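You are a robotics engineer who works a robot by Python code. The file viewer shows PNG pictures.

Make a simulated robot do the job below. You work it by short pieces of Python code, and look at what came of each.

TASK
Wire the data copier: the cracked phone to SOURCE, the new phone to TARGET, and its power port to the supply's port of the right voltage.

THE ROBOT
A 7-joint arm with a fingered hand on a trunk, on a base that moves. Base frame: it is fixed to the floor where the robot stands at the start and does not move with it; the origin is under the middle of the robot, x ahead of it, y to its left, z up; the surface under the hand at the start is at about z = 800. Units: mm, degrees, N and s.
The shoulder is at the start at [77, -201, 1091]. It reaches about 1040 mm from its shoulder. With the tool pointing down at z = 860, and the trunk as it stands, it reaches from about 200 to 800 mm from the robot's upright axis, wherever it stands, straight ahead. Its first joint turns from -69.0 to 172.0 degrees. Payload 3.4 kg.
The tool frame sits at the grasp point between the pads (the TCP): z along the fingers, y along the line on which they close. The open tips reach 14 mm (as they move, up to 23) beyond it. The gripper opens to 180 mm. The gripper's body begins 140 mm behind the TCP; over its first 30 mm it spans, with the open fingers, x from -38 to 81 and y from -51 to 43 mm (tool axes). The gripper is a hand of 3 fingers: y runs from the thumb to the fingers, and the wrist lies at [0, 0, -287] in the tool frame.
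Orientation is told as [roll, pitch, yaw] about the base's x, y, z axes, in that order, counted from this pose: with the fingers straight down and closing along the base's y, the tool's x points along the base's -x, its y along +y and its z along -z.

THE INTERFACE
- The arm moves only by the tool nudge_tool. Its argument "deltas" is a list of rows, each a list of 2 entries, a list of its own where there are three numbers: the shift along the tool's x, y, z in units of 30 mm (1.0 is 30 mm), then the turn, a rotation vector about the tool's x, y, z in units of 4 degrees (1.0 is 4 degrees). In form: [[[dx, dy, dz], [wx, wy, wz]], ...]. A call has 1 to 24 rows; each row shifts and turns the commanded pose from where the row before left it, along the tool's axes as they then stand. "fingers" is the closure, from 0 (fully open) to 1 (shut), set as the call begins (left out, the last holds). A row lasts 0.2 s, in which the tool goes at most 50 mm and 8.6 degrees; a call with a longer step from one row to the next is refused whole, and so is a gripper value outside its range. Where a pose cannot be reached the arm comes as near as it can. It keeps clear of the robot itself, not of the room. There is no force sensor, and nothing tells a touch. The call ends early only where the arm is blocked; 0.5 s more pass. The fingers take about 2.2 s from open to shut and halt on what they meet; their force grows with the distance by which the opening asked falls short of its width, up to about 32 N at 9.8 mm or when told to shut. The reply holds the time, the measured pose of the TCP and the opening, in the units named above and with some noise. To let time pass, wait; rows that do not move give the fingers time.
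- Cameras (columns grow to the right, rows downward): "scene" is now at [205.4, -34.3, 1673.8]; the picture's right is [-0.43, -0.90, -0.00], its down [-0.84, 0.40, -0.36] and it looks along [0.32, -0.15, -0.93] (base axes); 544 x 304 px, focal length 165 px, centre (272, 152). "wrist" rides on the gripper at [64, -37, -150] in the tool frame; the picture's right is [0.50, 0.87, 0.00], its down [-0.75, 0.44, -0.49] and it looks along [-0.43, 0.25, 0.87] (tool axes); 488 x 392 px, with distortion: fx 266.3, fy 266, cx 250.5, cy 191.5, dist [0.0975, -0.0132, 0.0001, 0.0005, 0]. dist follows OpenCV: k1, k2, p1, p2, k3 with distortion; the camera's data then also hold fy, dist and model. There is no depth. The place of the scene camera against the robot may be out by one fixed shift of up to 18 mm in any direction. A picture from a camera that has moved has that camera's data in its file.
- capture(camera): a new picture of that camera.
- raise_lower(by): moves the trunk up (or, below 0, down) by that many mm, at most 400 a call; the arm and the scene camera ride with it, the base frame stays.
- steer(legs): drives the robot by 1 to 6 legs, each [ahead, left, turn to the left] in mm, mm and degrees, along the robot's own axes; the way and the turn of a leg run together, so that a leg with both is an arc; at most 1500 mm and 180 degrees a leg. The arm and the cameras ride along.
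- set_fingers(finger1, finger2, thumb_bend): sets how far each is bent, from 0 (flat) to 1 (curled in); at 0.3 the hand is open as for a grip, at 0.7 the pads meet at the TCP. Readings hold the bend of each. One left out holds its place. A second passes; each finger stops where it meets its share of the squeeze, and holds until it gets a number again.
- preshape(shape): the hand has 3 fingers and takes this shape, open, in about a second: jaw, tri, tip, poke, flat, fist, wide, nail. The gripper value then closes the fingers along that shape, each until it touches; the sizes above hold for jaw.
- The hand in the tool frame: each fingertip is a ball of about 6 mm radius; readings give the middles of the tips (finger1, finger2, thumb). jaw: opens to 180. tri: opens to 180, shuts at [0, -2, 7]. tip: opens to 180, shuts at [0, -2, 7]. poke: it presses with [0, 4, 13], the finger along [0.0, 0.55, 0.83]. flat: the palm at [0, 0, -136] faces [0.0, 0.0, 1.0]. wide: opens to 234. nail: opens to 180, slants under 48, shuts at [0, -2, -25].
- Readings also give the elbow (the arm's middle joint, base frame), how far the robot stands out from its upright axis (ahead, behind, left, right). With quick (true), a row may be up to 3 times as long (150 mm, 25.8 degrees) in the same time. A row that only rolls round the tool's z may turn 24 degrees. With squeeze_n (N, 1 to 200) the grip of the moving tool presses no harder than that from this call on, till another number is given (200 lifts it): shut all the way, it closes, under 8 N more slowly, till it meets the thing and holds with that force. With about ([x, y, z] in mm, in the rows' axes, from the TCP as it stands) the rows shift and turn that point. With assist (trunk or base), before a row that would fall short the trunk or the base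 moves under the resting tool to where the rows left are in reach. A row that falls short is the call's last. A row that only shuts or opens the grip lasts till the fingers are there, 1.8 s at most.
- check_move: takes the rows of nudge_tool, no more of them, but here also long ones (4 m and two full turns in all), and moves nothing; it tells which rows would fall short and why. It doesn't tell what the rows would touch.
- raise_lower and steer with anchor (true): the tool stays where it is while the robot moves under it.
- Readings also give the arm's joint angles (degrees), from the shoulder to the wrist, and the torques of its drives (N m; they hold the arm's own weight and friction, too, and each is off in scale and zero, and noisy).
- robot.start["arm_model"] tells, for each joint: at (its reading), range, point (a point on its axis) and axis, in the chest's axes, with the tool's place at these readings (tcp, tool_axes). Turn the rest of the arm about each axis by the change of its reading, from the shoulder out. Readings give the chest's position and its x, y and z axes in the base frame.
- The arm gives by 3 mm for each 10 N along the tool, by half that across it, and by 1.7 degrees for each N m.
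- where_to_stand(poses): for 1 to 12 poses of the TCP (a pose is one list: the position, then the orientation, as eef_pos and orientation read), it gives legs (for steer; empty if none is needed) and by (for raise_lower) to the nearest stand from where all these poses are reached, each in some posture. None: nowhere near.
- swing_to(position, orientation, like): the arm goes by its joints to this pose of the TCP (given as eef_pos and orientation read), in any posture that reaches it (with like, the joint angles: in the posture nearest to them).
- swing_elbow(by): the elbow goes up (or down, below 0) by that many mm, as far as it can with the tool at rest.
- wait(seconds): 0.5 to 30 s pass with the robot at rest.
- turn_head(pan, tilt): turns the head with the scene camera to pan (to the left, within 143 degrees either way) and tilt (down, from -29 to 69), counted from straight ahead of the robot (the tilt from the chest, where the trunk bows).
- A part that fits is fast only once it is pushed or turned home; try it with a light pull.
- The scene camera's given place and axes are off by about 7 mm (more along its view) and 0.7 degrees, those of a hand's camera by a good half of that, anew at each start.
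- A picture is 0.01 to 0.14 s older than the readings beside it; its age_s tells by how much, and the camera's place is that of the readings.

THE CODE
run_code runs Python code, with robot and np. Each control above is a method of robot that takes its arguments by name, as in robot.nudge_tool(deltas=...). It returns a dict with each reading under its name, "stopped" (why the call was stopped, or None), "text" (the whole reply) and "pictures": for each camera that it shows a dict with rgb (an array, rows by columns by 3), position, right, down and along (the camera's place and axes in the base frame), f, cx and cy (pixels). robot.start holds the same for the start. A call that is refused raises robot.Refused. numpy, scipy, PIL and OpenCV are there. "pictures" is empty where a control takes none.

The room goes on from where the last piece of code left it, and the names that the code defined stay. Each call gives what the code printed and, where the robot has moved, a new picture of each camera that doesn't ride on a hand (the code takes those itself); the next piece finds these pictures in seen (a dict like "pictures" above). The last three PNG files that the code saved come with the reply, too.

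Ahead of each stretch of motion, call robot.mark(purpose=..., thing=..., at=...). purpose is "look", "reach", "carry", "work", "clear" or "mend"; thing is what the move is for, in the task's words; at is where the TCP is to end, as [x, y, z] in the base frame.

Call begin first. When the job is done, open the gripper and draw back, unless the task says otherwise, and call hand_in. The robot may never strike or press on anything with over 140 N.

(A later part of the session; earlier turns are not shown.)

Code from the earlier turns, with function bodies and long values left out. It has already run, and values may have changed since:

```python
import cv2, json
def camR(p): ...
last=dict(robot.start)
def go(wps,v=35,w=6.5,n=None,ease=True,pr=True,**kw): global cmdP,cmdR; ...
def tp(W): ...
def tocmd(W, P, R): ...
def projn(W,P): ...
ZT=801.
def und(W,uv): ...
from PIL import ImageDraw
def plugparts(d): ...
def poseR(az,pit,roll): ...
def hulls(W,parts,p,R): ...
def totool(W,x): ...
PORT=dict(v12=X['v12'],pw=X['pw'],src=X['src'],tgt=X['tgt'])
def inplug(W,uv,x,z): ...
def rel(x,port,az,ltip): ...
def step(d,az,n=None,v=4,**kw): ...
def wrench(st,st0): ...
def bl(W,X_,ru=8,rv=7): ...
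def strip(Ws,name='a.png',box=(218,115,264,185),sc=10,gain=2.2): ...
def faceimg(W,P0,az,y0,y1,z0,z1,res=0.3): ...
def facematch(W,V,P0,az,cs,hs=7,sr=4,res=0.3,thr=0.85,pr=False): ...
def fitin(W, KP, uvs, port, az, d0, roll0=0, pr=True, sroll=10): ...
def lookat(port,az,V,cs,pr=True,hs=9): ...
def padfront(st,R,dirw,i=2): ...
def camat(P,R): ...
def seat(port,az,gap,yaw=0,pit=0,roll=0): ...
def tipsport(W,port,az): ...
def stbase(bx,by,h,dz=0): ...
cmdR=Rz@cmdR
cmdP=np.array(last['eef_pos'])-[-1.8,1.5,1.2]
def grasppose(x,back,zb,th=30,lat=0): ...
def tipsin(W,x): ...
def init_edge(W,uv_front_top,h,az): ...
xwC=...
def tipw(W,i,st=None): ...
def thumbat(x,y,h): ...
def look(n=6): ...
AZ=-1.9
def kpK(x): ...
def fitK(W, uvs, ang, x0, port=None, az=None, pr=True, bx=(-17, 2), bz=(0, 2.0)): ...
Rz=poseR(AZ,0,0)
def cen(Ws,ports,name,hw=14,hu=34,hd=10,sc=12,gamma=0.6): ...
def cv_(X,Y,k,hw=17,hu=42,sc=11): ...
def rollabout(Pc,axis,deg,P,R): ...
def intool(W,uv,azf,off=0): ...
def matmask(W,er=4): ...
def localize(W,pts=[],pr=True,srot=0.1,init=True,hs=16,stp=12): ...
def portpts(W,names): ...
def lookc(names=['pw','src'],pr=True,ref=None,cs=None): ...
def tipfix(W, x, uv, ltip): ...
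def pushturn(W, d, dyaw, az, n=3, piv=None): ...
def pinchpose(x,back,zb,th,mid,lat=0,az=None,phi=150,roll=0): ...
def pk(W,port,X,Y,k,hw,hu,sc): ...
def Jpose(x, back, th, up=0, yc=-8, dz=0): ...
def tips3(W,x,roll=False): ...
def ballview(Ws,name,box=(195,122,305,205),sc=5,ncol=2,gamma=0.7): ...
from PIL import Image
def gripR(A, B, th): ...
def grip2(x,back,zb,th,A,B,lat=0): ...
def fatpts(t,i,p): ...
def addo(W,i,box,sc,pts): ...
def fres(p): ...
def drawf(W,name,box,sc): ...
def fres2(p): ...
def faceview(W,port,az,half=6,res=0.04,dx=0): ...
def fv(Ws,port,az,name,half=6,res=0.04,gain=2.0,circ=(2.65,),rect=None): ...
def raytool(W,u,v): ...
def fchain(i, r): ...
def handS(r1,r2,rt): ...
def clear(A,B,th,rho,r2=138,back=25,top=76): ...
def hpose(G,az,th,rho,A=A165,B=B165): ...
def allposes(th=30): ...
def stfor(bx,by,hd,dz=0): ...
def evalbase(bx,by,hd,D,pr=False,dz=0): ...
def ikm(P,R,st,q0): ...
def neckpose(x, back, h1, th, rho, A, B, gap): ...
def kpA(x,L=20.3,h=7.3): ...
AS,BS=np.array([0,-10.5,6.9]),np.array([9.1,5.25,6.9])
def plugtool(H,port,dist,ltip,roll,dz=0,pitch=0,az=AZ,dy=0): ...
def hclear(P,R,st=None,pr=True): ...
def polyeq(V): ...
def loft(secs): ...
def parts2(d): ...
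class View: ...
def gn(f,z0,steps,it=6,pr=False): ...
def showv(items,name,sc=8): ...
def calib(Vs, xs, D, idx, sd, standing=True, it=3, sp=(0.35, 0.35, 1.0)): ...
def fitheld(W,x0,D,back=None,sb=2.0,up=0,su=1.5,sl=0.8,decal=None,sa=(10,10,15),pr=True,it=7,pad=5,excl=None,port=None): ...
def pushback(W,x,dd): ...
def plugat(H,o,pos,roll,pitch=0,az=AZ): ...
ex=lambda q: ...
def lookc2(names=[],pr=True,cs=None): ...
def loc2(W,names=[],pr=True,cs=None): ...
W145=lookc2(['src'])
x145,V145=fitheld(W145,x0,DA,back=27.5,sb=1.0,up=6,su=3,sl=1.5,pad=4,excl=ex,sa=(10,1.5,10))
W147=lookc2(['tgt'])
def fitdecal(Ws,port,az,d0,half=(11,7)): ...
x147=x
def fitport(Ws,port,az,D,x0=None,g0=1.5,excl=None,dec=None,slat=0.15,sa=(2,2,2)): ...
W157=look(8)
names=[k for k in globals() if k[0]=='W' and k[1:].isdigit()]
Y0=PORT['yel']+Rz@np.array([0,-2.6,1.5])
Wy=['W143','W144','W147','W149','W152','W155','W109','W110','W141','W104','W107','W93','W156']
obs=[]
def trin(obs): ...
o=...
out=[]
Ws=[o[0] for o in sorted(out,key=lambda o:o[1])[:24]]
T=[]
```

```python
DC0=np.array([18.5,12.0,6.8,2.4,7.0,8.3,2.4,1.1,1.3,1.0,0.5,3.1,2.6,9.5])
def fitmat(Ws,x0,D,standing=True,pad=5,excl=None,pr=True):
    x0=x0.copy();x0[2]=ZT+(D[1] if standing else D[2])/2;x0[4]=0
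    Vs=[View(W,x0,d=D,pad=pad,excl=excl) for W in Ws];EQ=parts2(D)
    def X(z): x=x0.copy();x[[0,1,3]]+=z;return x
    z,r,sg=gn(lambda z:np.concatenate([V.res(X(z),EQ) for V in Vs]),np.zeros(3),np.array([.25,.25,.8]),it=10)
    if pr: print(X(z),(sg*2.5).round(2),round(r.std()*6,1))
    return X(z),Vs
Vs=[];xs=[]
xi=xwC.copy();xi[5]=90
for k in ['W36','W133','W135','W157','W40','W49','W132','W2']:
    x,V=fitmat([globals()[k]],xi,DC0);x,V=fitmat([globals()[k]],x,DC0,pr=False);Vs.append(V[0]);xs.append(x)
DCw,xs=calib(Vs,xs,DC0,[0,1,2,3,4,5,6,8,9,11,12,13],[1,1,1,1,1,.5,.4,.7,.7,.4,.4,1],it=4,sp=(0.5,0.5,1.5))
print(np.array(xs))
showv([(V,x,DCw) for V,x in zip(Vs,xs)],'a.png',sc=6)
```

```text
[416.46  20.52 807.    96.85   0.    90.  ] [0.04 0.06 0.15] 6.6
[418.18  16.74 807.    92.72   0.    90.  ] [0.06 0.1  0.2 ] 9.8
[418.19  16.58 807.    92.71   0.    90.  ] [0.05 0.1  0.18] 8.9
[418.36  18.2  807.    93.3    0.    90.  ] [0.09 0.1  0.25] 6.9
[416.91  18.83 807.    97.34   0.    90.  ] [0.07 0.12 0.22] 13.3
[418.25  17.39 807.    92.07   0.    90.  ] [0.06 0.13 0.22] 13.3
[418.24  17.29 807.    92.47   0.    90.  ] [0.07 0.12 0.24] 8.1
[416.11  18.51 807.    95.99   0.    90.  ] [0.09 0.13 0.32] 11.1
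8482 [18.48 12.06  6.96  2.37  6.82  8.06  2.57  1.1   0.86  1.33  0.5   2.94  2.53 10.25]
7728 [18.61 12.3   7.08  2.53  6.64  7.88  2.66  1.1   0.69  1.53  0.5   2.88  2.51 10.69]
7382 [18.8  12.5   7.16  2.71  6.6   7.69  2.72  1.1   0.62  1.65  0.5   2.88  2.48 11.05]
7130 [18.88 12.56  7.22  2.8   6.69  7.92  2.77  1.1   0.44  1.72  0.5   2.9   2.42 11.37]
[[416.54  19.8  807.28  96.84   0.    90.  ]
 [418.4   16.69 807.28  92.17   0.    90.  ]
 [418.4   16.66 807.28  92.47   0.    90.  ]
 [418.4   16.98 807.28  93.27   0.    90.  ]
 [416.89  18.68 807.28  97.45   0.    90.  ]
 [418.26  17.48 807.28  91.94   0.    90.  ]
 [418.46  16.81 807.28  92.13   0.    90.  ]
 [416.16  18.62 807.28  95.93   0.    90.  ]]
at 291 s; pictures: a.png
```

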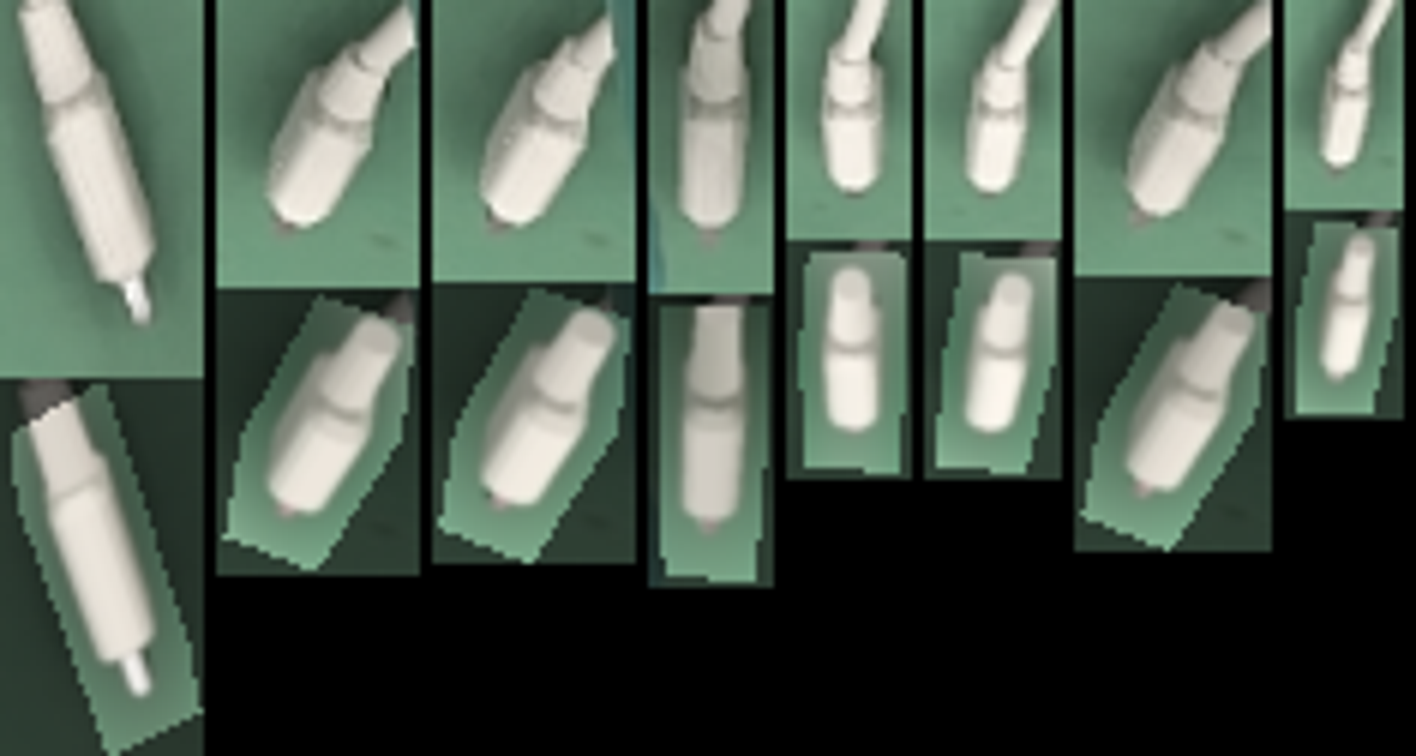

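```python
xwC=xs[3].copy()
for k in sorted([k for k in globals() if k[0]=='x' and k[1:].isdigit()],key=lambda s:int(s[1:])):
    if 'W'+k[1:] in globals():
        W=globals()['W'+k[1:]];x=globals()[k]
        try:
            p,Rr=totool(W,x);f=Rr[:,0];T=np.array(W['st']['fingertips'])[[0,2]];m=T.mean(0);s=T[0]-T[1];d=np.linalg.norm(s);s/=d;s_=s-f*(s@f);s_/=np.linalg.norm(s_)
            print(k,'lean',np.degrees(np.arcsin(f[2])).round(1),'azT',np.degrees(np.arctan2(f[1],-f[0])).round(1),'pinch',((m-p)@np.array([f,s_,np.cross(f,s_)]).T).round(1),'sep',d.round(1),'z',round(x[2]-ZT),'ang',x[3:6].round(0))
        except Exception as e: print(k,e)
print(gripR(AS,BS,30)[:,0])
ballview(['W133','W134','W135','W136','W137','W138','W139','W140','W141','W142','W143','W144','W145','W146','W147'],'a.png',sc=4,ncol=4)
```

```text
x0 lean -0.4 azT 4.4 pinch [-295.4 -238.6  232.2] sep 164.3 z 40 ang [   4.    0. -177.]
x2 lean 3.4 azT -52.5 pinch [-233.6  -54.    79.1] sep 73.6 z 5 ang [20.  1. -2.]
x3 lean 3.3 azT -51.8 pinch [-232.1  -61.4   75.7] sep 34.7 z 5 ang [21.  1.  1.]
x6 lean 29.8 azT 35.1 pinch [-17.4  -0.8   3.1] sep 18.1 z 5 ang [108.  -0.  -2.]
x7 lean 31.6 azT 29.5 pinch [-17.1  -0.1   3. ] sep 18.6 z 21 ang [103.  -2.  -4.]
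x8 lean 31.2 azT 24.9 pinch [-16.2  -0.8   2.9] sep 18.5 z 62 ang [-7. -1. -3.]
x9 lean 31.2 azT 25.7 pinch [-16.4  -0.1   2.7] sep 18.5 z 39 ang [-1. -0. -1.]
x11 lean 32.7 azT 26.3 pinch [-16.6  -0.1   3.7] sep 19.2 z 38 ang [-0. -2. -3.]
x16 lean 31.1 azT 20.7 pinch [-8.3  4.   0.9] sep 36.0 z 40 ang [-5. -0. -4.]
x20 lean 29.3 azT 27.0 pinch [-15.3   0.3  -2.9] sep 18.2 z 40 ang [-4.  1. -4.]
x22 lean 30.7 azT 35.5 pinch [-12.3  -0.1  -1.7] sep 18.3 z 40 ang [ 3. -1. -4.]
x23 lean 31.5 azT 27.6 pinch [-23.6   0.6  -2.7] sep 37.6 z 40 ang [ -4.  -1. -11.]
x48 'fingertips'
x49 lean 33.3 azT 24.6 pinch [-17.7  -3.    1.9] sep 18.9 z 7 ang [96. -3. -6.]
x51 lean 38.2 azT 36.9 pinch [-15.8  -0.3  -0.4] sep 20.0 z 32 ang [106.  -8. -34.]
x52 lean 34.3 azT 44.9 pinch [-13.9  -1.4  -1.7] sep 18.3 z 50 ang [  5.  -0. -33.]
x53 lean 34.5 azT 44.4 pinch [-13.7  -1.3  -1.8] sep 18.3 z 41 ang [ -2.  -0. -33.]
x54 lean 32.3 azT 48.4 pinch [-12.   -0.3  -2.2] sep 19.8 z 40 ang [  1.   2. -33.]
x55 lean 34.7 azT 44.3 pinch [-12.6  -0.9  -0.9] sep 19.0 z 40 ang [ -3.  -0. -33.]
x62 lean 26.5 azT 33.4 pinch [-15.3   0.    2.4] sep 19.5 z 5 ang [10. -2. -3.]
x63 lean 24.9 azT 50.0 pinch [-13.4   0.5   2.6] sep 18.3 z 39 ang [13. -1. -8.]
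x64 lean 24.9 azT 50.0 pinch [-13.9   0.7   2.8] sep 18.4 z 41 ang [-2. -0. -7.]
x65 lean 30.7 azT 50.9 pinch [-11.4   0.5   0.7] sep 18.5 z 41 ang [ -3.  -6. -12.]
x66 lean 29.5 azT 55.8 pinch [-10.6  -0.5   0.2] sep 19.0 z 41 ang [ -1.  -6. -14.]
x73 lean 38.3 azT 13.9 pinch [-12.2   0.8   2.1] sep 18.9 z 7 ang [-21.  -7.   5.]
x74 lean 37.9 azT 19.5 pinch [-12.9   0.2   1.9] sep 19.4 z 41 ang [ 2. -4. -0.]
x75 lean 37.9 azT 19.5 pinch [-11.1   1.3   3.9] sep 20.6 z 40 ang [-2. -1. -1.]
x77 lean 35.3 azT 22.2 pinch [-12.7  -0.1   2.3] sep 19.8 z 40 ang [ 1.  1. -2.]
x78 lean 34.0 azT 21.8 pinch [-12.2  -0.1   2.4] sep 19.8 z 40 ang [ 0.  2. -2.]
x79 lean 33.3 azT 23.7 pinch [-11.3  -0.5   2.2] sep 19.0 z 40 ang [ 2.  2. -1.]
x81 lean 35.1 azT 26.9 pinch [-4.5  1.4  3.2] sep 18.1 z 40 ang [4. 0. 0.]
x88 lean 31.3 azT 22.3 pinch [-21.6   0.1   1.3] sep 20.5 z 6 ang [ 2. -3.  4.]
x89 lean 34.6 azT 18.4 pinch [-21.4  -0.8   0.8] sep 20.9 z 40 ang [-5. -6. 10.]
x90 lean 34.6 azT 18.4 pinch [-21.4  -0.8   0.8] sep 20.9 z 41 ang [-2. -0. 10.]
x92 lean 34.5 azT 21.1 pinch [-13.    1.1   2.8] sep 18.2 z 40 ang [ 0.  0. 10.]
x140 lean 34.0 azT 17.0 pinch [-26.5  -0.6   2.6] sep 13.0 z 9 ang [57. -1. 83.]
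x141 lean 41.3 azT 16.8 pinch [-26.5  -1.3   2.5] sep 13.0 z 28 ang [22. -4. 80.]
x142 lean 39.7 azT 28.3 pinch [-27.5   0.1   4.9] sep 10.8 z 90 ang [ 5. -5. 67.]
x143 lean 41.2 azT 29.1 pinch [-27.5  -0.4   6. ] sep 9.4 z 90 ang [ -1.  -1. 130.]
x144 lean 42.8 azT 22.4 pinch [-27.5  -0.5   4.1] sep 9.9 z 85 ang [ -4.  -5. 131.]
x145 lean 34.9 azT 22.1 pinch [-27.3  -1.5   6.5] sep 9.9 z 83 ang [ -9.   1. 180.]
x146 lean 33.2 azT 18.5 pinch [-27.9  -1.1   7.8] sep 9.9 z 85 ang [-12.  -0. 178.]
x147 lean 36.9 azT 17.1 pinch [-30.5  -0.7   6.9] sep 9.9 z 41 ang [  -0.   -4. -180.]
x148 lean 35.7 azT 15.4 pinch [-30.5  -1.2   7.3] sep 9.9 z 39 ang [ -3.  -1. 179.]
x149 lean 35.9 azT 16.2 pinch [-30.5  -0.6   7.2] sep 9.9 z 40 ang [ -3.  -0. 180.]
x150 lean 36.3 azT 17.2 pinch [-29.7  -0.1   6.8] sep 9.9 z 41 ang [ -2.  -0. 180.]
x151 lean 37.9 azT 18.7 pinch [-28.3  -0.1   3.8] sep 9.7 z 40 ang [   0.   -0. -178.]
x152 lean 39.8 azT 17.5 pinch [-27.9  -0.4   2.9] sep 9.8 z 40 ang [   1.   -3. -178.]
x153 lean 40.0 azT 23.5 pinch [-27.8   0.6   2.9] sep 8.1 z 40 ang [   4.    0. -177.]
x154 lean 39.9 azT 22.2 pinch [-27.6   0.2   2.7] sep 9.0 z 40 ang [   4.   -0. -177.]
[-0.72  0.42  0.55]
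at 291 s; pictures: a.png
```

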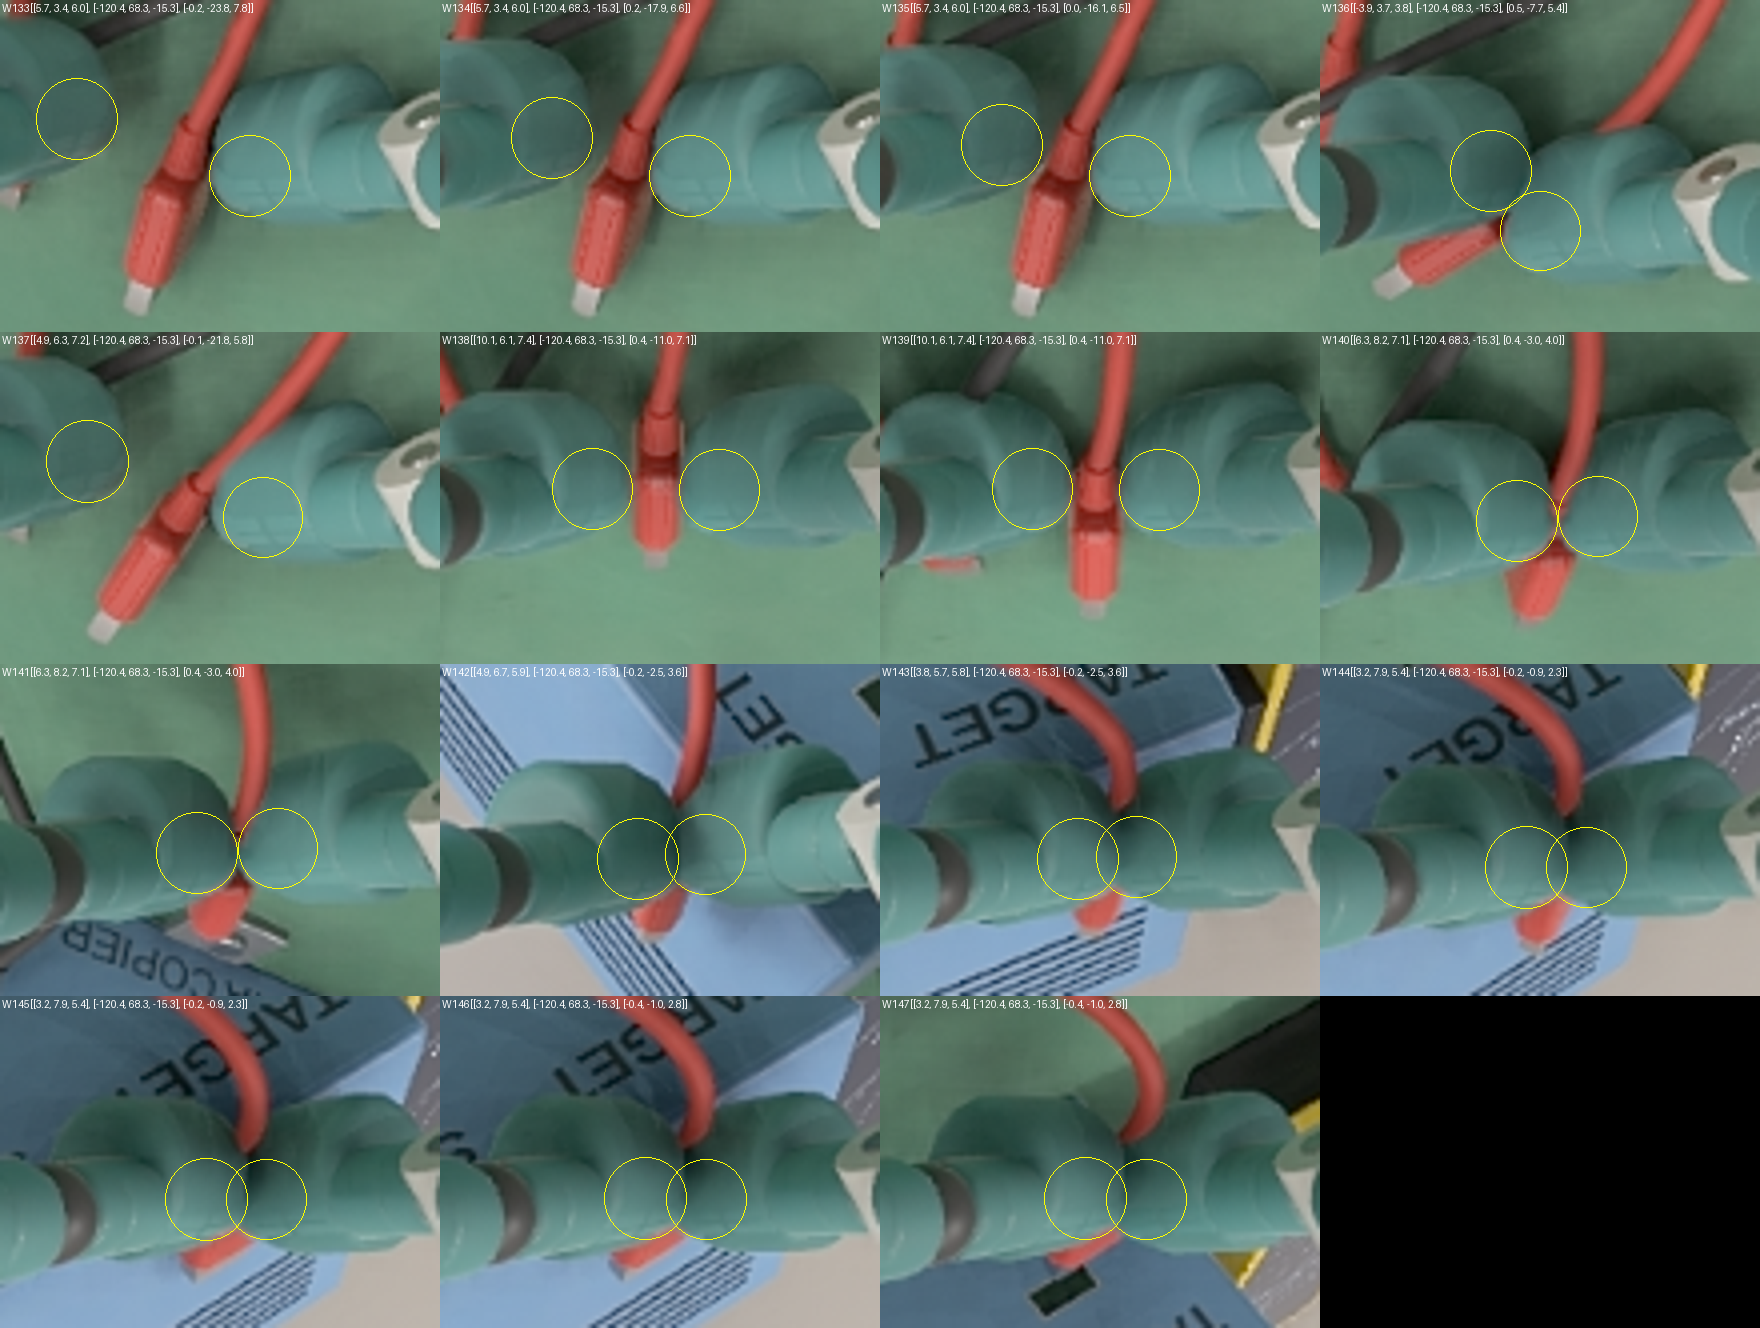

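```python
def overlay(items,name,box=(225,140,275,195),sc=12):
    T=[]
    for W,x,D in items:
        x0_,y0_,x1_,y1_=box;a=W['rgb'][y0_:y1_,x0_:x1_]
        im=Image.fromarray(((np.clip(a,0,255)/255)**0.75*255).astype(np.uint8)).resize(((x1_-x0_)*sc,(y1_-y0_)*sc),Image.BICUBIC);dr=ImageDraw.Draw(im)
        for V,e in hulls(W,plugparts(D[:8])[:2],x[:3],poseR(*x[3:6])):
            q=(np.vstack([V,V[:1]])-[x0_,y0_]+0.5)*sc;dr.line(list(map(tuple,q)),fill=(255,255,0))
        T.append(np.array(im))
    Image.fromarray(np.hstack(T)).save(name)
xc=x147.copy();xc[:3]-=poseR(*xc[3:])[:,0]*3.7
xc2=xc.copy();xc2[5]+=30
xc3=x145.copy();xc3[:3]-=poseR(*xc3[3:])[:,0]*3.7
overlay([(W147,xc,DCw),(W147,xc2,DCw),(W145,xc3,DCw)],'a.png')
```

```text
at 291 s; pictures: a.png
```

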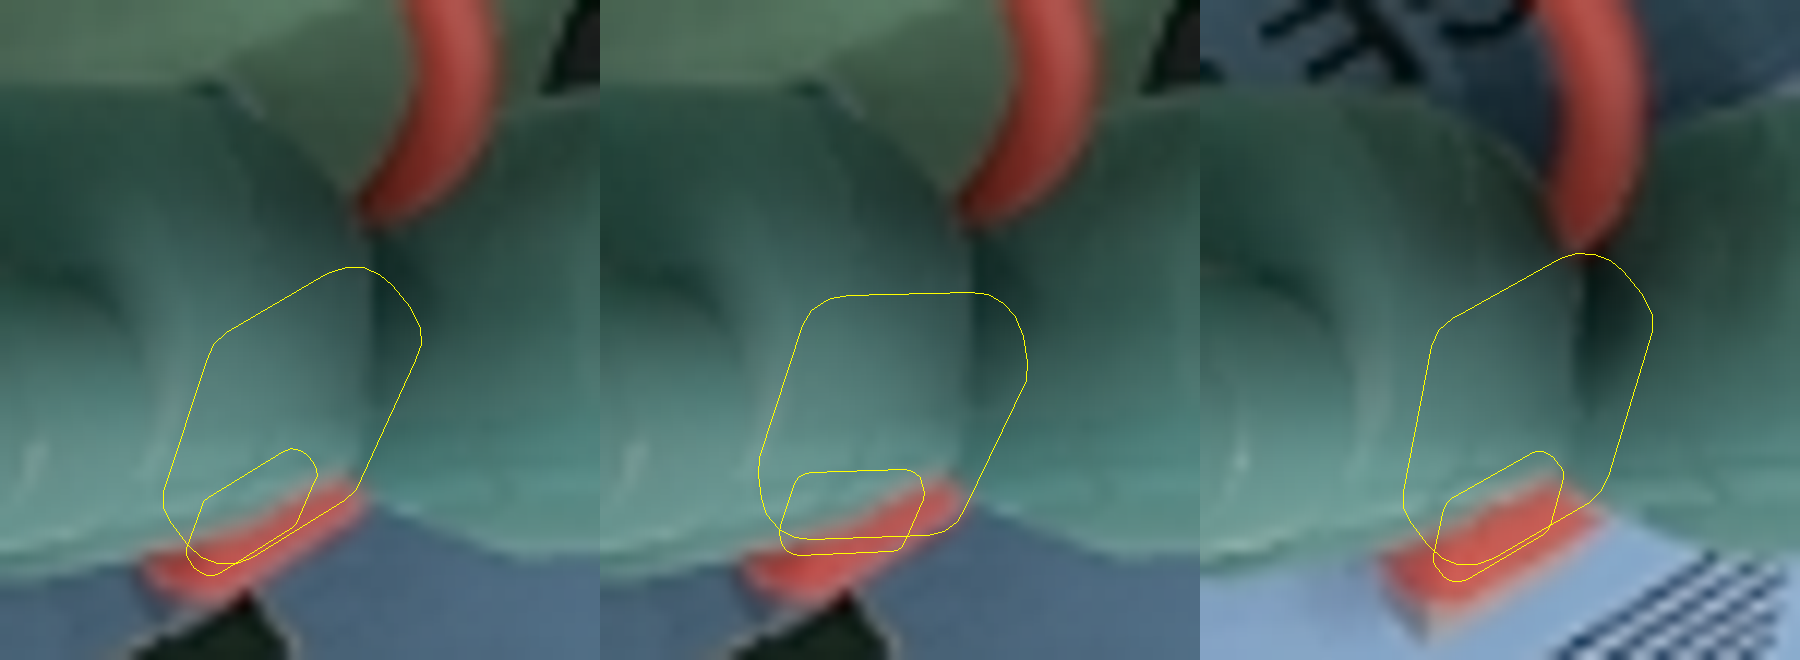

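```python
ks=[k for k in ['W%d'%i for i in range(103,131)] if k in globals()]
ballview(ks,'a.png',sc=3,ncol=6)
for k in ks:
    W=globals()[k];P,R=tp(W);t=P+np.array(W['st']['fingertips'])[[0,2]]@R.T;print(k,(t[:,2]-ZT).round(1),W['st']['bend'],W['st']['clock'])
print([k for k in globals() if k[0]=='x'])
```

```text
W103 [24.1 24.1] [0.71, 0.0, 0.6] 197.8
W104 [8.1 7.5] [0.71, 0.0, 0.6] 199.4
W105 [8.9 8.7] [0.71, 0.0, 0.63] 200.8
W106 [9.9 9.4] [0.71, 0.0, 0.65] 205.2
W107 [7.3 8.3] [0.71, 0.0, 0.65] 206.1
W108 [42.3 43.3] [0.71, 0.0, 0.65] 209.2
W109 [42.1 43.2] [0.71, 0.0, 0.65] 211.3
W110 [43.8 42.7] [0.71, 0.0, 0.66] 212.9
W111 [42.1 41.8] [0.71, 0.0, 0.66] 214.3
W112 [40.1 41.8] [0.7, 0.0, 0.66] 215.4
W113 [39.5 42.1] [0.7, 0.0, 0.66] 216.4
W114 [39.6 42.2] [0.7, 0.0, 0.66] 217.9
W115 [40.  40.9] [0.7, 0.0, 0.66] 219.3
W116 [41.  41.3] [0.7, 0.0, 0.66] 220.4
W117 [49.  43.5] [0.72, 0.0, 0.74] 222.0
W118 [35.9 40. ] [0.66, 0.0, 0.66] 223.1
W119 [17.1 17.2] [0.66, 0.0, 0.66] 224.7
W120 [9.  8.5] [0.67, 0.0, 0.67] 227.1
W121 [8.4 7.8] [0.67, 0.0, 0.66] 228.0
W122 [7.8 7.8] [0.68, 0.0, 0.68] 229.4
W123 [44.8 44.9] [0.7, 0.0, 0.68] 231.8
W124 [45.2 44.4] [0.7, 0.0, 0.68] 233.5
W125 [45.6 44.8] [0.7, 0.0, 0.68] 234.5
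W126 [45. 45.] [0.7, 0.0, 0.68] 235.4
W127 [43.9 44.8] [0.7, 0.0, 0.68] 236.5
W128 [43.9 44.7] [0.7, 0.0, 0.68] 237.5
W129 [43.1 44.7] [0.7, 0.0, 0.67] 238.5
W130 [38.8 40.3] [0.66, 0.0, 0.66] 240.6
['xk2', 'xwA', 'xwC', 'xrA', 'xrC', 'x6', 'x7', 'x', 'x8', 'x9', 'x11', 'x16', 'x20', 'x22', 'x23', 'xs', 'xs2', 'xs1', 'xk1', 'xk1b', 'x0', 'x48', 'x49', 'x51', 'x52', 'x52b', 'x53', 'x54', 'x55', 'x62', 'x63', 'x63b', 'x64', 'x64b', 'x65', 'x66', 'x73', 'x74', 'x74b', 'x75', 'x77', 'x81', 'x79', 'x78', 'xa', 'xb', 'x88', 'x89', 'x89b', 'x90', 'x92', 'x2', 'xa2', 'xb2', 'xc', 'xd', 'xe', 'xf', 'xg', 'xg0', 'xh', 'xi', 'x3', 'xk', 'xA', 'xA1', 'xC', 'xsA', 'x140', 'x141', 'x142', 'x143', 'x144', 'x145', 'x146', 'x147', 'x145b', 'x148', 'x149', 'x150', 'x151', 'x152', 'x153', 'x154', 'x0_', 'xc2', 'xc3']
at 291 s; pictures: a.png
```

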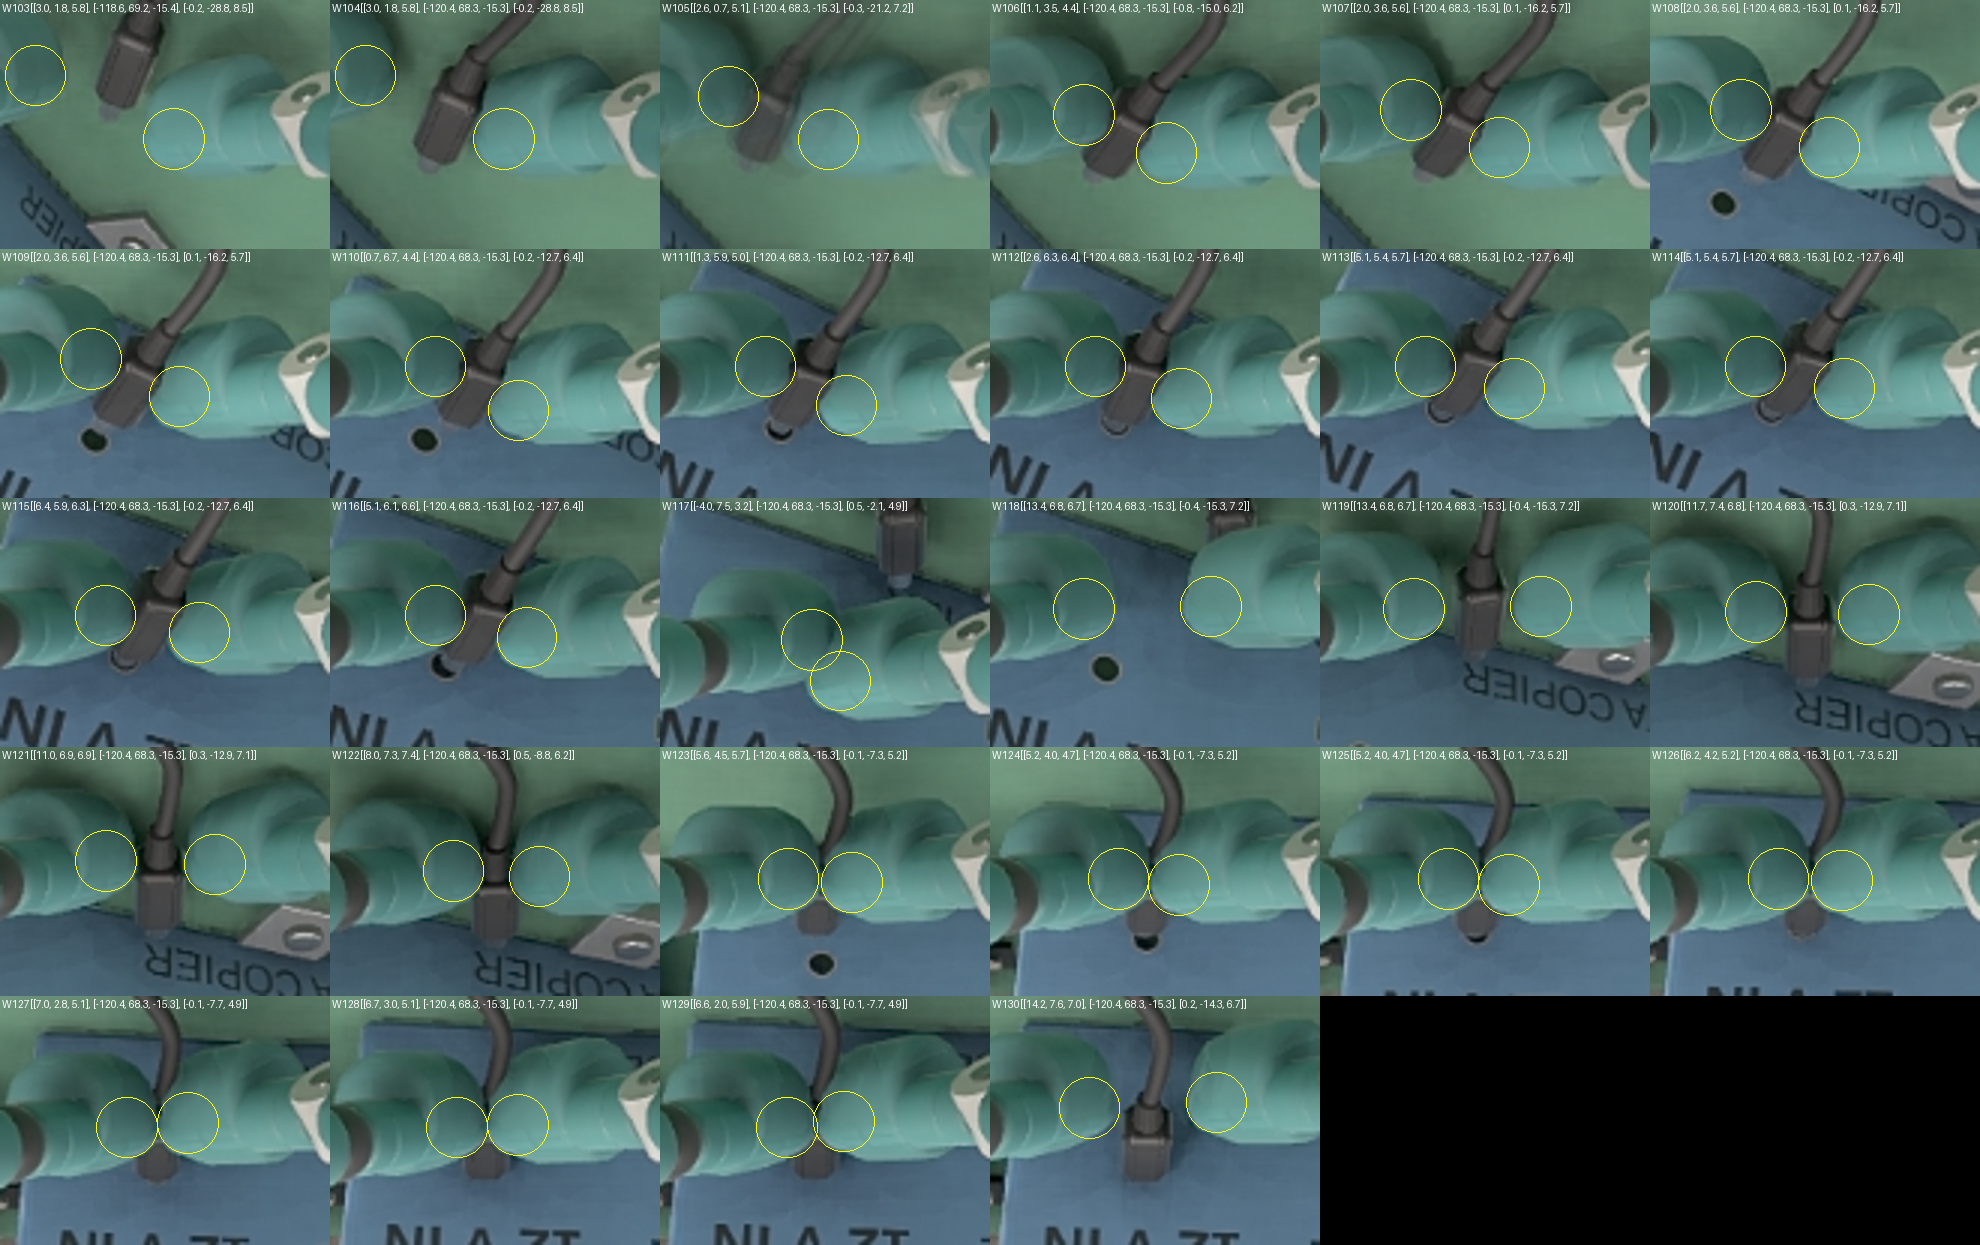

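```python
T=np.array(last['fingertips']);A_,B_=T[2],T[0]
Rg=grip2(xwC,9,12,30,AS,BS)[1]
def tipsat(x,back,lat,zb,Rg,st=None):
    T=np.array((st or last)['fingertips']);m=(T[0]+T[2])/2;G=x[:3]+poseR(x[3],0,0)@[-back,lat,0];G[2]=ZT+zb;return G-Rg@m
Pa=tipsat(xwC,9,-1.7,12,Rg);Pb=tipsat(xwC,9,-11.2,12,Rg)
for P in(Pa,Pb): hclear(P,Rg);print(((P+T[[0,2]]@Rg.T-xwC[:3])@poseR(xwC[3],0,0)).round(1))
ca=tocmd(W157,Pa,Rg);cb=tocmd(W157,Pb,Rg)
robot.mark(purpose='reach',thing='white cable USB-C plug (lay it flat)',at=Pb.round().tolist())
go([(ca[0]+[0,0,10],ca[1]),ca],v=9)
go([cb],v=2.5)
W158=look(8);localize(W158)
ballview(['W157','W158'],'a.png',box=(185,110,315,215),sc=6)
```

```text
{'mat': (2.8, 27), 'cop': (176.6, 33), 'yel': (263.0, 14), 'teal': (175.7, 33), 'sup': (206.5, 35)}
[[ -8.7  12.    5.4]
 [ -9.3 -15.4   6.1]]
{'mat': (2.8, 27), 'cop': (167.1, 33), 'yel': (254.2, 14), 'teal': (166.3, 33), 'sup': (198.4, 42)}
[[ -8.7   2.5   5.4]
 [ -9.3 -24.9   6.1]]
t 292.7 stop None P [418.6  10.9 820.4] dP [-2.23  0.53 -0.95] dR [-0.08  0.59  0.2 ] q [60.3, 63.7, -42.1, 83.0, -74.4, 98.1, 32.0] bend [0.66, 0.0, 0.66] tips [[12.9, 7.8, 7.3], [-120.4, 68.3, -15.3], [-0.7, -15.9, 6.4]]
t 294.1 stop None P [428.9  11.4 821.2] dP [-1.42  0.49 -0.15] dR [-0.08  0.59  0.2 ] q [61.5, 62.2, -42.5, 81.3, -75.2, 98.7, 31.9] bend [0.66, 0.0, 0.66] tips [[12.9, 8.3, 7.6], [-120.4, 68.3, -15.3], [-0.7, -15.9, 6.4]]
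loc n 439 [ 0.25  0.41 -0.47 -0.    0.03 -0.1 ] mat res 0.09 pt res [] vs cmd [-1.35  0.5   0.81]
at 295 s; pictures: scene, a.png
```

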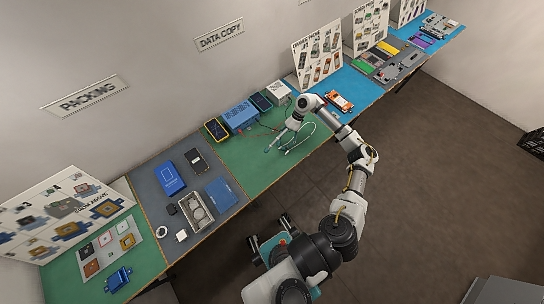

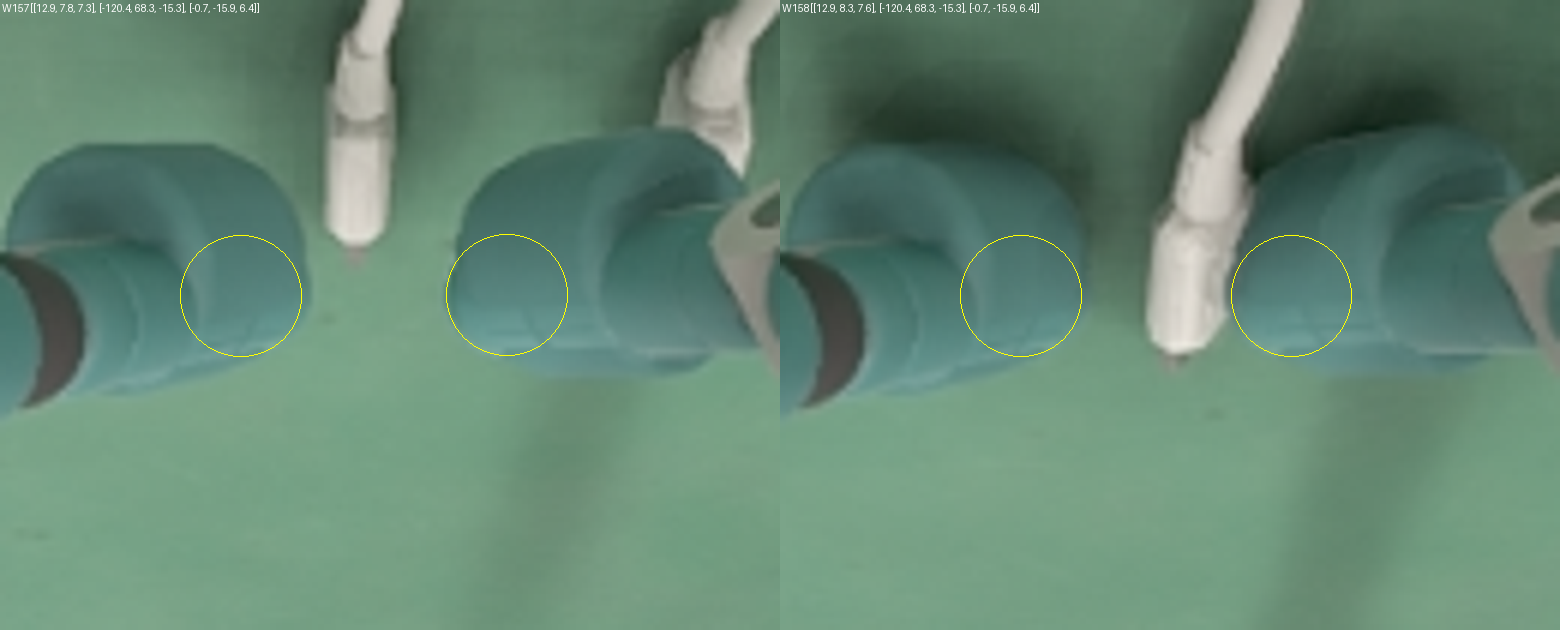

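```python
def zrest(D,roll):
    r=D[3];a=np.radians(roll);return (D[1]/2-r)*abs(np.sin(a))+(D[2]/2-r)*abs(np.cos(a))+r
def fitroll(Ws,x0,D,pad=5,excl=None,pr=True,sp=0.01,it=10):
    x0=x0.copy();x0[2]=ZT+zrest(D,x0[5]);x0[4]=0
    Vs=[View(W,x0,d=D,pad=pad,excl=excl) for W in Ws];EQ=parts2(D)
    def X(z): x=x0.copy();x[[0,1,3,5]]+=z;x[2]=ZT+zrest(D,x[5]);return x
    z,r,sg=gn(lambda z:np.concatenate([V.res(X(z),EQ) for V in Vs]),np.zeros(4),np.array([.25,.25,.8,2]),it=it)
    if pr: print(X(z),(sg*2.5).round(2),round(r.std()*6,1))
    return X(z),Vs
x=xwC.copy();x[0]+=6;x[3]-=5;x[5]=115
x,V=fitroll([W158],x,DCw);x,V=fitroll([W158],x,DCw);x158=x
showv([(V[0],x,DCw)],'a.png',sc=10);tips3(W158,x)
```

```text
[425.69  16.9  807.38  86.98   0.   103.34] [0.06 0.08 0.18 0.8 ] 12.4
[425.44  17.79 807.36  88.37   0.   107.45] [0.07 0.08 0.19 0.79] 11.9
f1,f2,thumb in plug frame [[-9.1, 9.7, 4.6], [100.0, 4.7, 104.3], [-7.6, -18.0, 5.4]] over mat [ 10.9 110.7  11.8]
at 295 s; pictures: a.png
```

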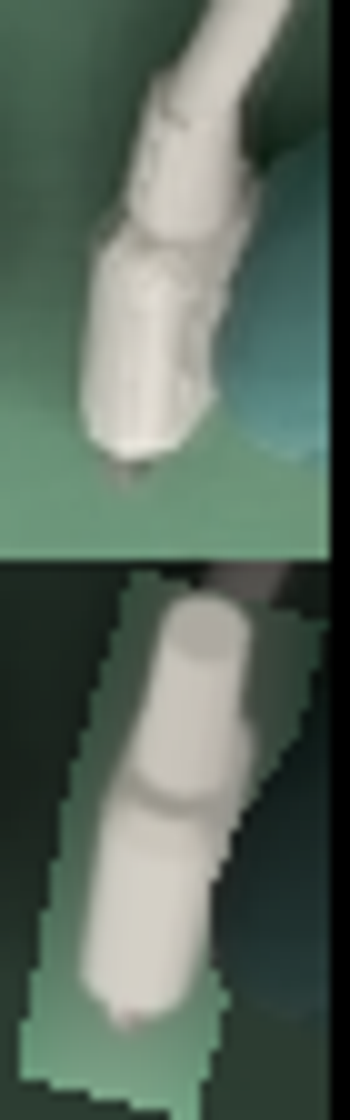

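```python
Rq=poseR(92,0,0)
go([(cmdP+Rq@[0,-4.5,3.0],cmdR),(cmdP+Rq@[0,-11.5,3.6],cmdR)],v=2.5)
W159=look(8);localize(W159)
ballview(['W158','W159'],'a.png',box=(185,110,315,215),sc=6)
tips3(W159,x158)
```

```text
t 296.6 stop None P [439.8  12.8 824.7] dP [-2.01  1.49 -0.25] dR [-0.08  0.59  0.2 ] q [63.4, 60.4, -43.0, 79.0, -76.1, 99.9, 31.8] bend [0.67, 0.0, 0.66] tips [[12.0, 7.4, 7.6], [-120.4, 68.3, -15.3], [-0.7, -15.9, 6.4]]
loc n 454 [ 0.41  0.24  1.17  0.05  0.04 -0.03] mat res 0.09 pt res [] vs cmd [-1.2   0.38  1.12]
f1,f2,thumb in plug frame [[-8.1, -3.1, 8.7], [100.6, -6.9, 108.3], [-6.9, -29.6, 9.3]] over mat [ 15.  114.7  15.7]
at 297 s; pictures: scene, a.png
```

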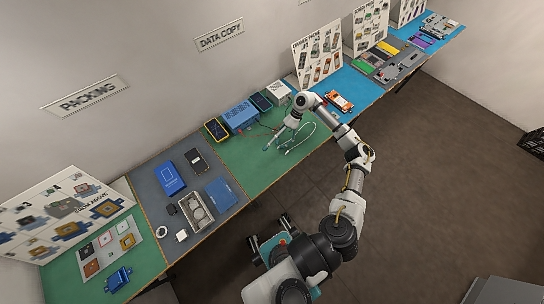

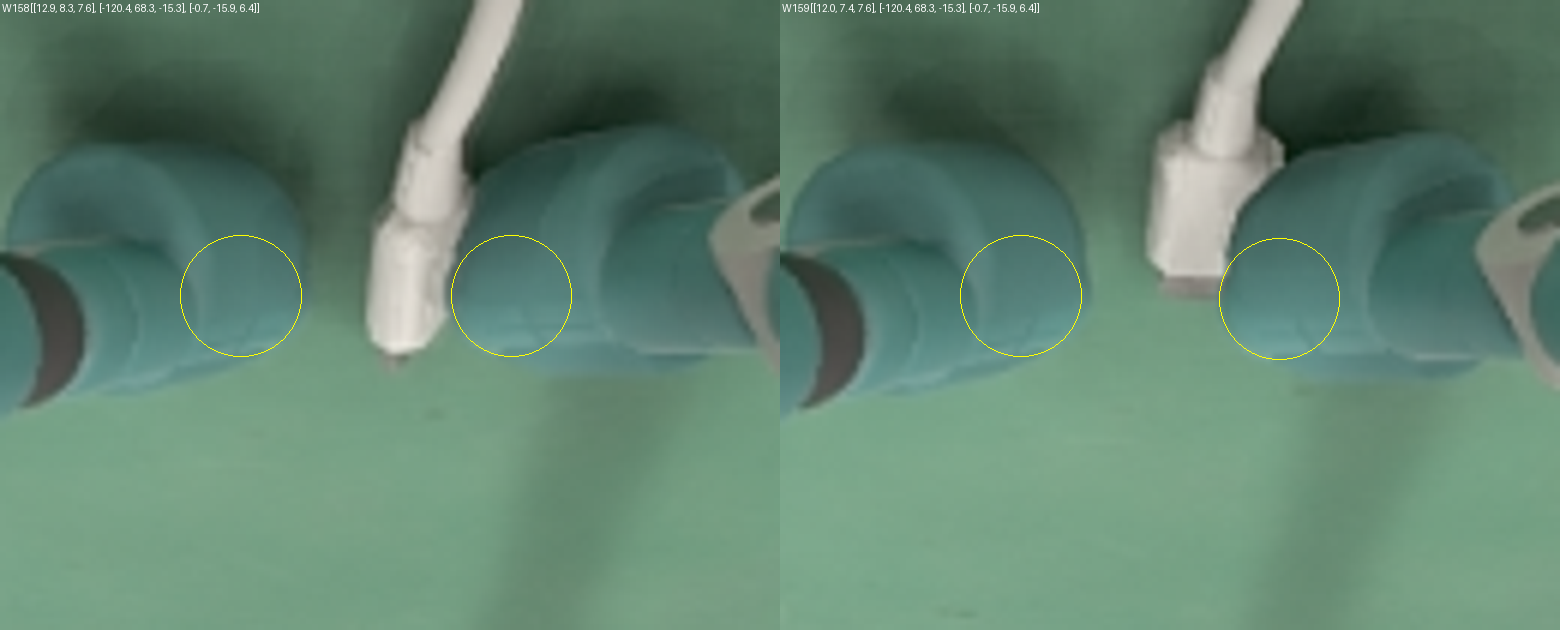

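```python
x=x158.copy();x[0]+=10;x[3]=88;x[5]=180
x,V=fitroll([W159],x,DCw);x,V=fitroll([W159],x,DCw);x159=x
showv([(V[0],x,DCw)],'a.png',sc=10);tips3(W159,x)
```

```text
[435.54  17.41 805.01  88.87   0.   186.79] [0.09 0.1  0.24 1.09] 9.2
[435.54  17.41 805.01  88.87   0.   186.79] [0.09 0.1  0.24 1.09] 9.2
f1,f2,thumb in plug frame [[-8.0, 7.1, 11.0], [100.7, 2.3, 110.7], [-7.0, -19.5, 11.7]] over mat [ 15.  114.7  15.7]
at 297 s; pictures: a.png
```

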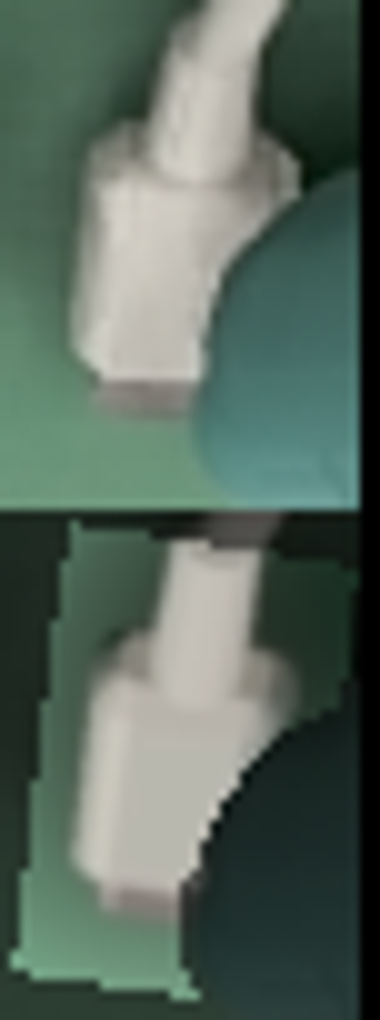

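```python
Pg,Rg=grip2(x159,25.5,7.9,30,AS,BS)
c=tocmd(W159,Pg,Rg)
hclear(Pg,Rg)
robot.mark(purpose='reach',thing='white cable USB-C plug',at=Pg.round().tolist())
go([(c[0]+poseR(89,0,0)@[5,0,6.5],c[1]),c],v=5,w=2,squeeze_n=14)
W160=look(8);localize(W160)
x,V=fitroll([W160],x159,DCw);x160=x
tips3(W160,x);print(wrench(last,W159['st']))
ballview(['W159','W160','W121'],'a.png',box=(185,110,315,215),sc=5,ncol=3)
```

```text
{'mat': (-2.4, 27), 'cop': (169.5, 33), 'yel': (247.4, 13), 'teal': (164.3, 33), 'sup': (187.3, 33)}
t 298.7 stop None P [435.4  -6.3 817.7] dP [-0.85  1.62  1.27] dR [0.08 0.33 0.13] q [60.5, 63.6, -41.8, 79.8, -74.9, 96.6, 33.0] bend [0.66, 0.0, 0.66] tips [[13.5, 8.1, 7.5], [-120.4, 68.3, -15.3], [0.1, -13.6, 7.5]]
loc n 444 [0.07 0.24 0.78 0.04 0.05 0.01] mat res 0.08 pt res [] vs cmd [-0.84  0.61  2.44]
[434.24  15.99 806.6   94.49   0.   218.42] [0.07 0.13 0.25 0.77] 15.8
f1,f2,thumb in plug frame [[-24.1, 14.5, 1.8], [82.8, -10.6, 101.8], [-26.0, -10.9, 2.3]] over mat [  7.3 107.4   7.9]
[-0.71 -0.19 -2.57]
at 299 s; pictures: scene, a.png
```

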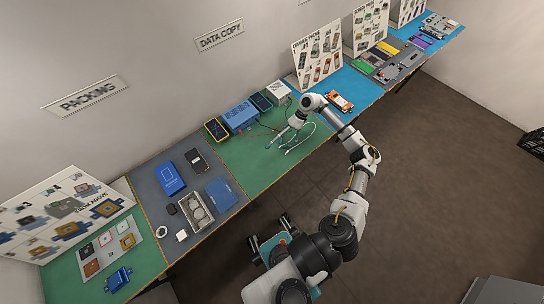

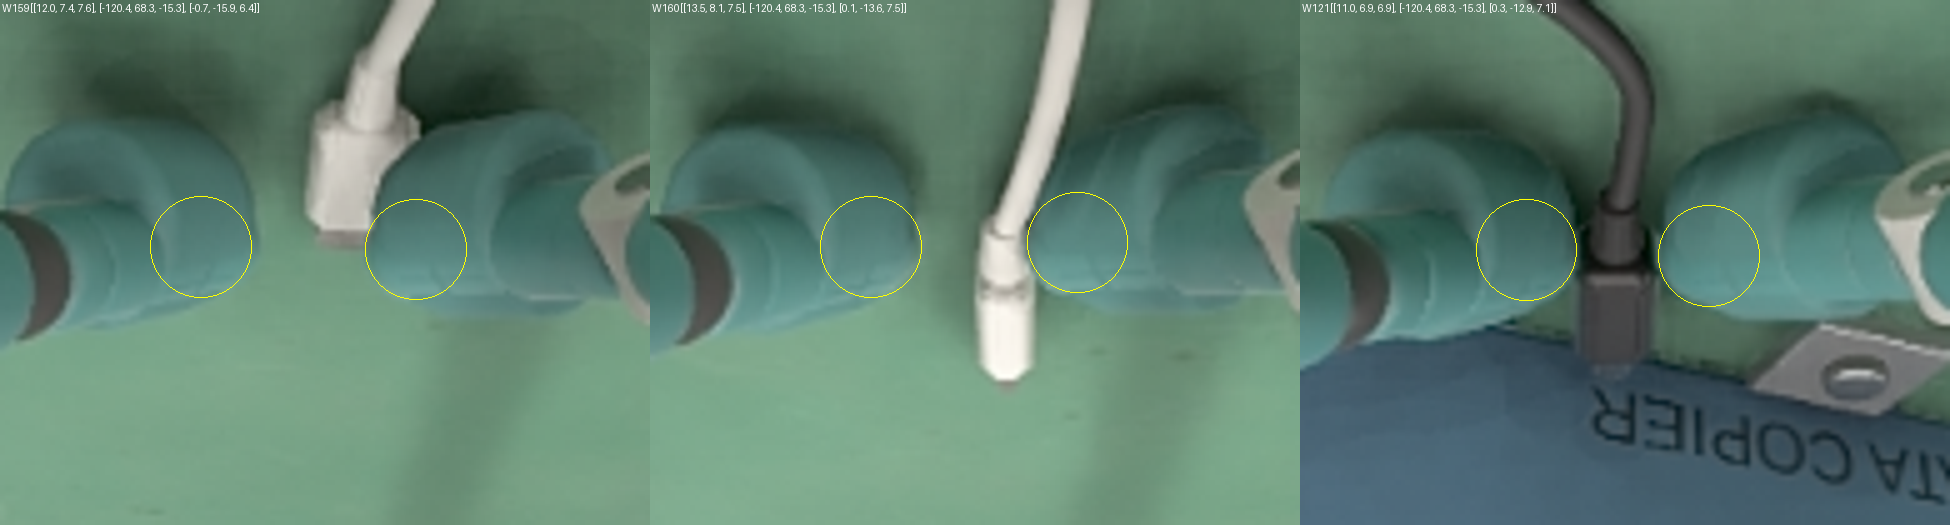

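```python
x=x159.copy();x[0]-=3;x[3]=93;x[5]=90
x,V=fitroll([W160],x,DCw);x,V=fitroll([W160],x,DCw);x160=x
showv([(V[0],x,DCw)],'a.png',sc=10);tips3(W160,x)
Image.fromarray(np.clip(np.hstack([W159['rgb'][::-1,::-1],W160['rgb'][::-1,::-1]]),0,255).astype(np.uint8)).resize((1952,784),Image.BICUBIC).save('b.png')
```

```text
[430.76  16.58 807.33  94.2    0.    86.24] [0.1  0.1  0.25 1.39] 10.6
[430.47  16.52 807.31  94.52   0.    87.94] [0.08 0.09 0.21 0.99] 12.3
f1,f2,thumb in plug frame [[-25.0, 10.8, 1.0], [81.9, -14.4, 101.1], [-26.9, -14.6, 1.5]] over mat [  7.3 107.4   7.9]
at 299 s; pictures: a.png, b.png
```

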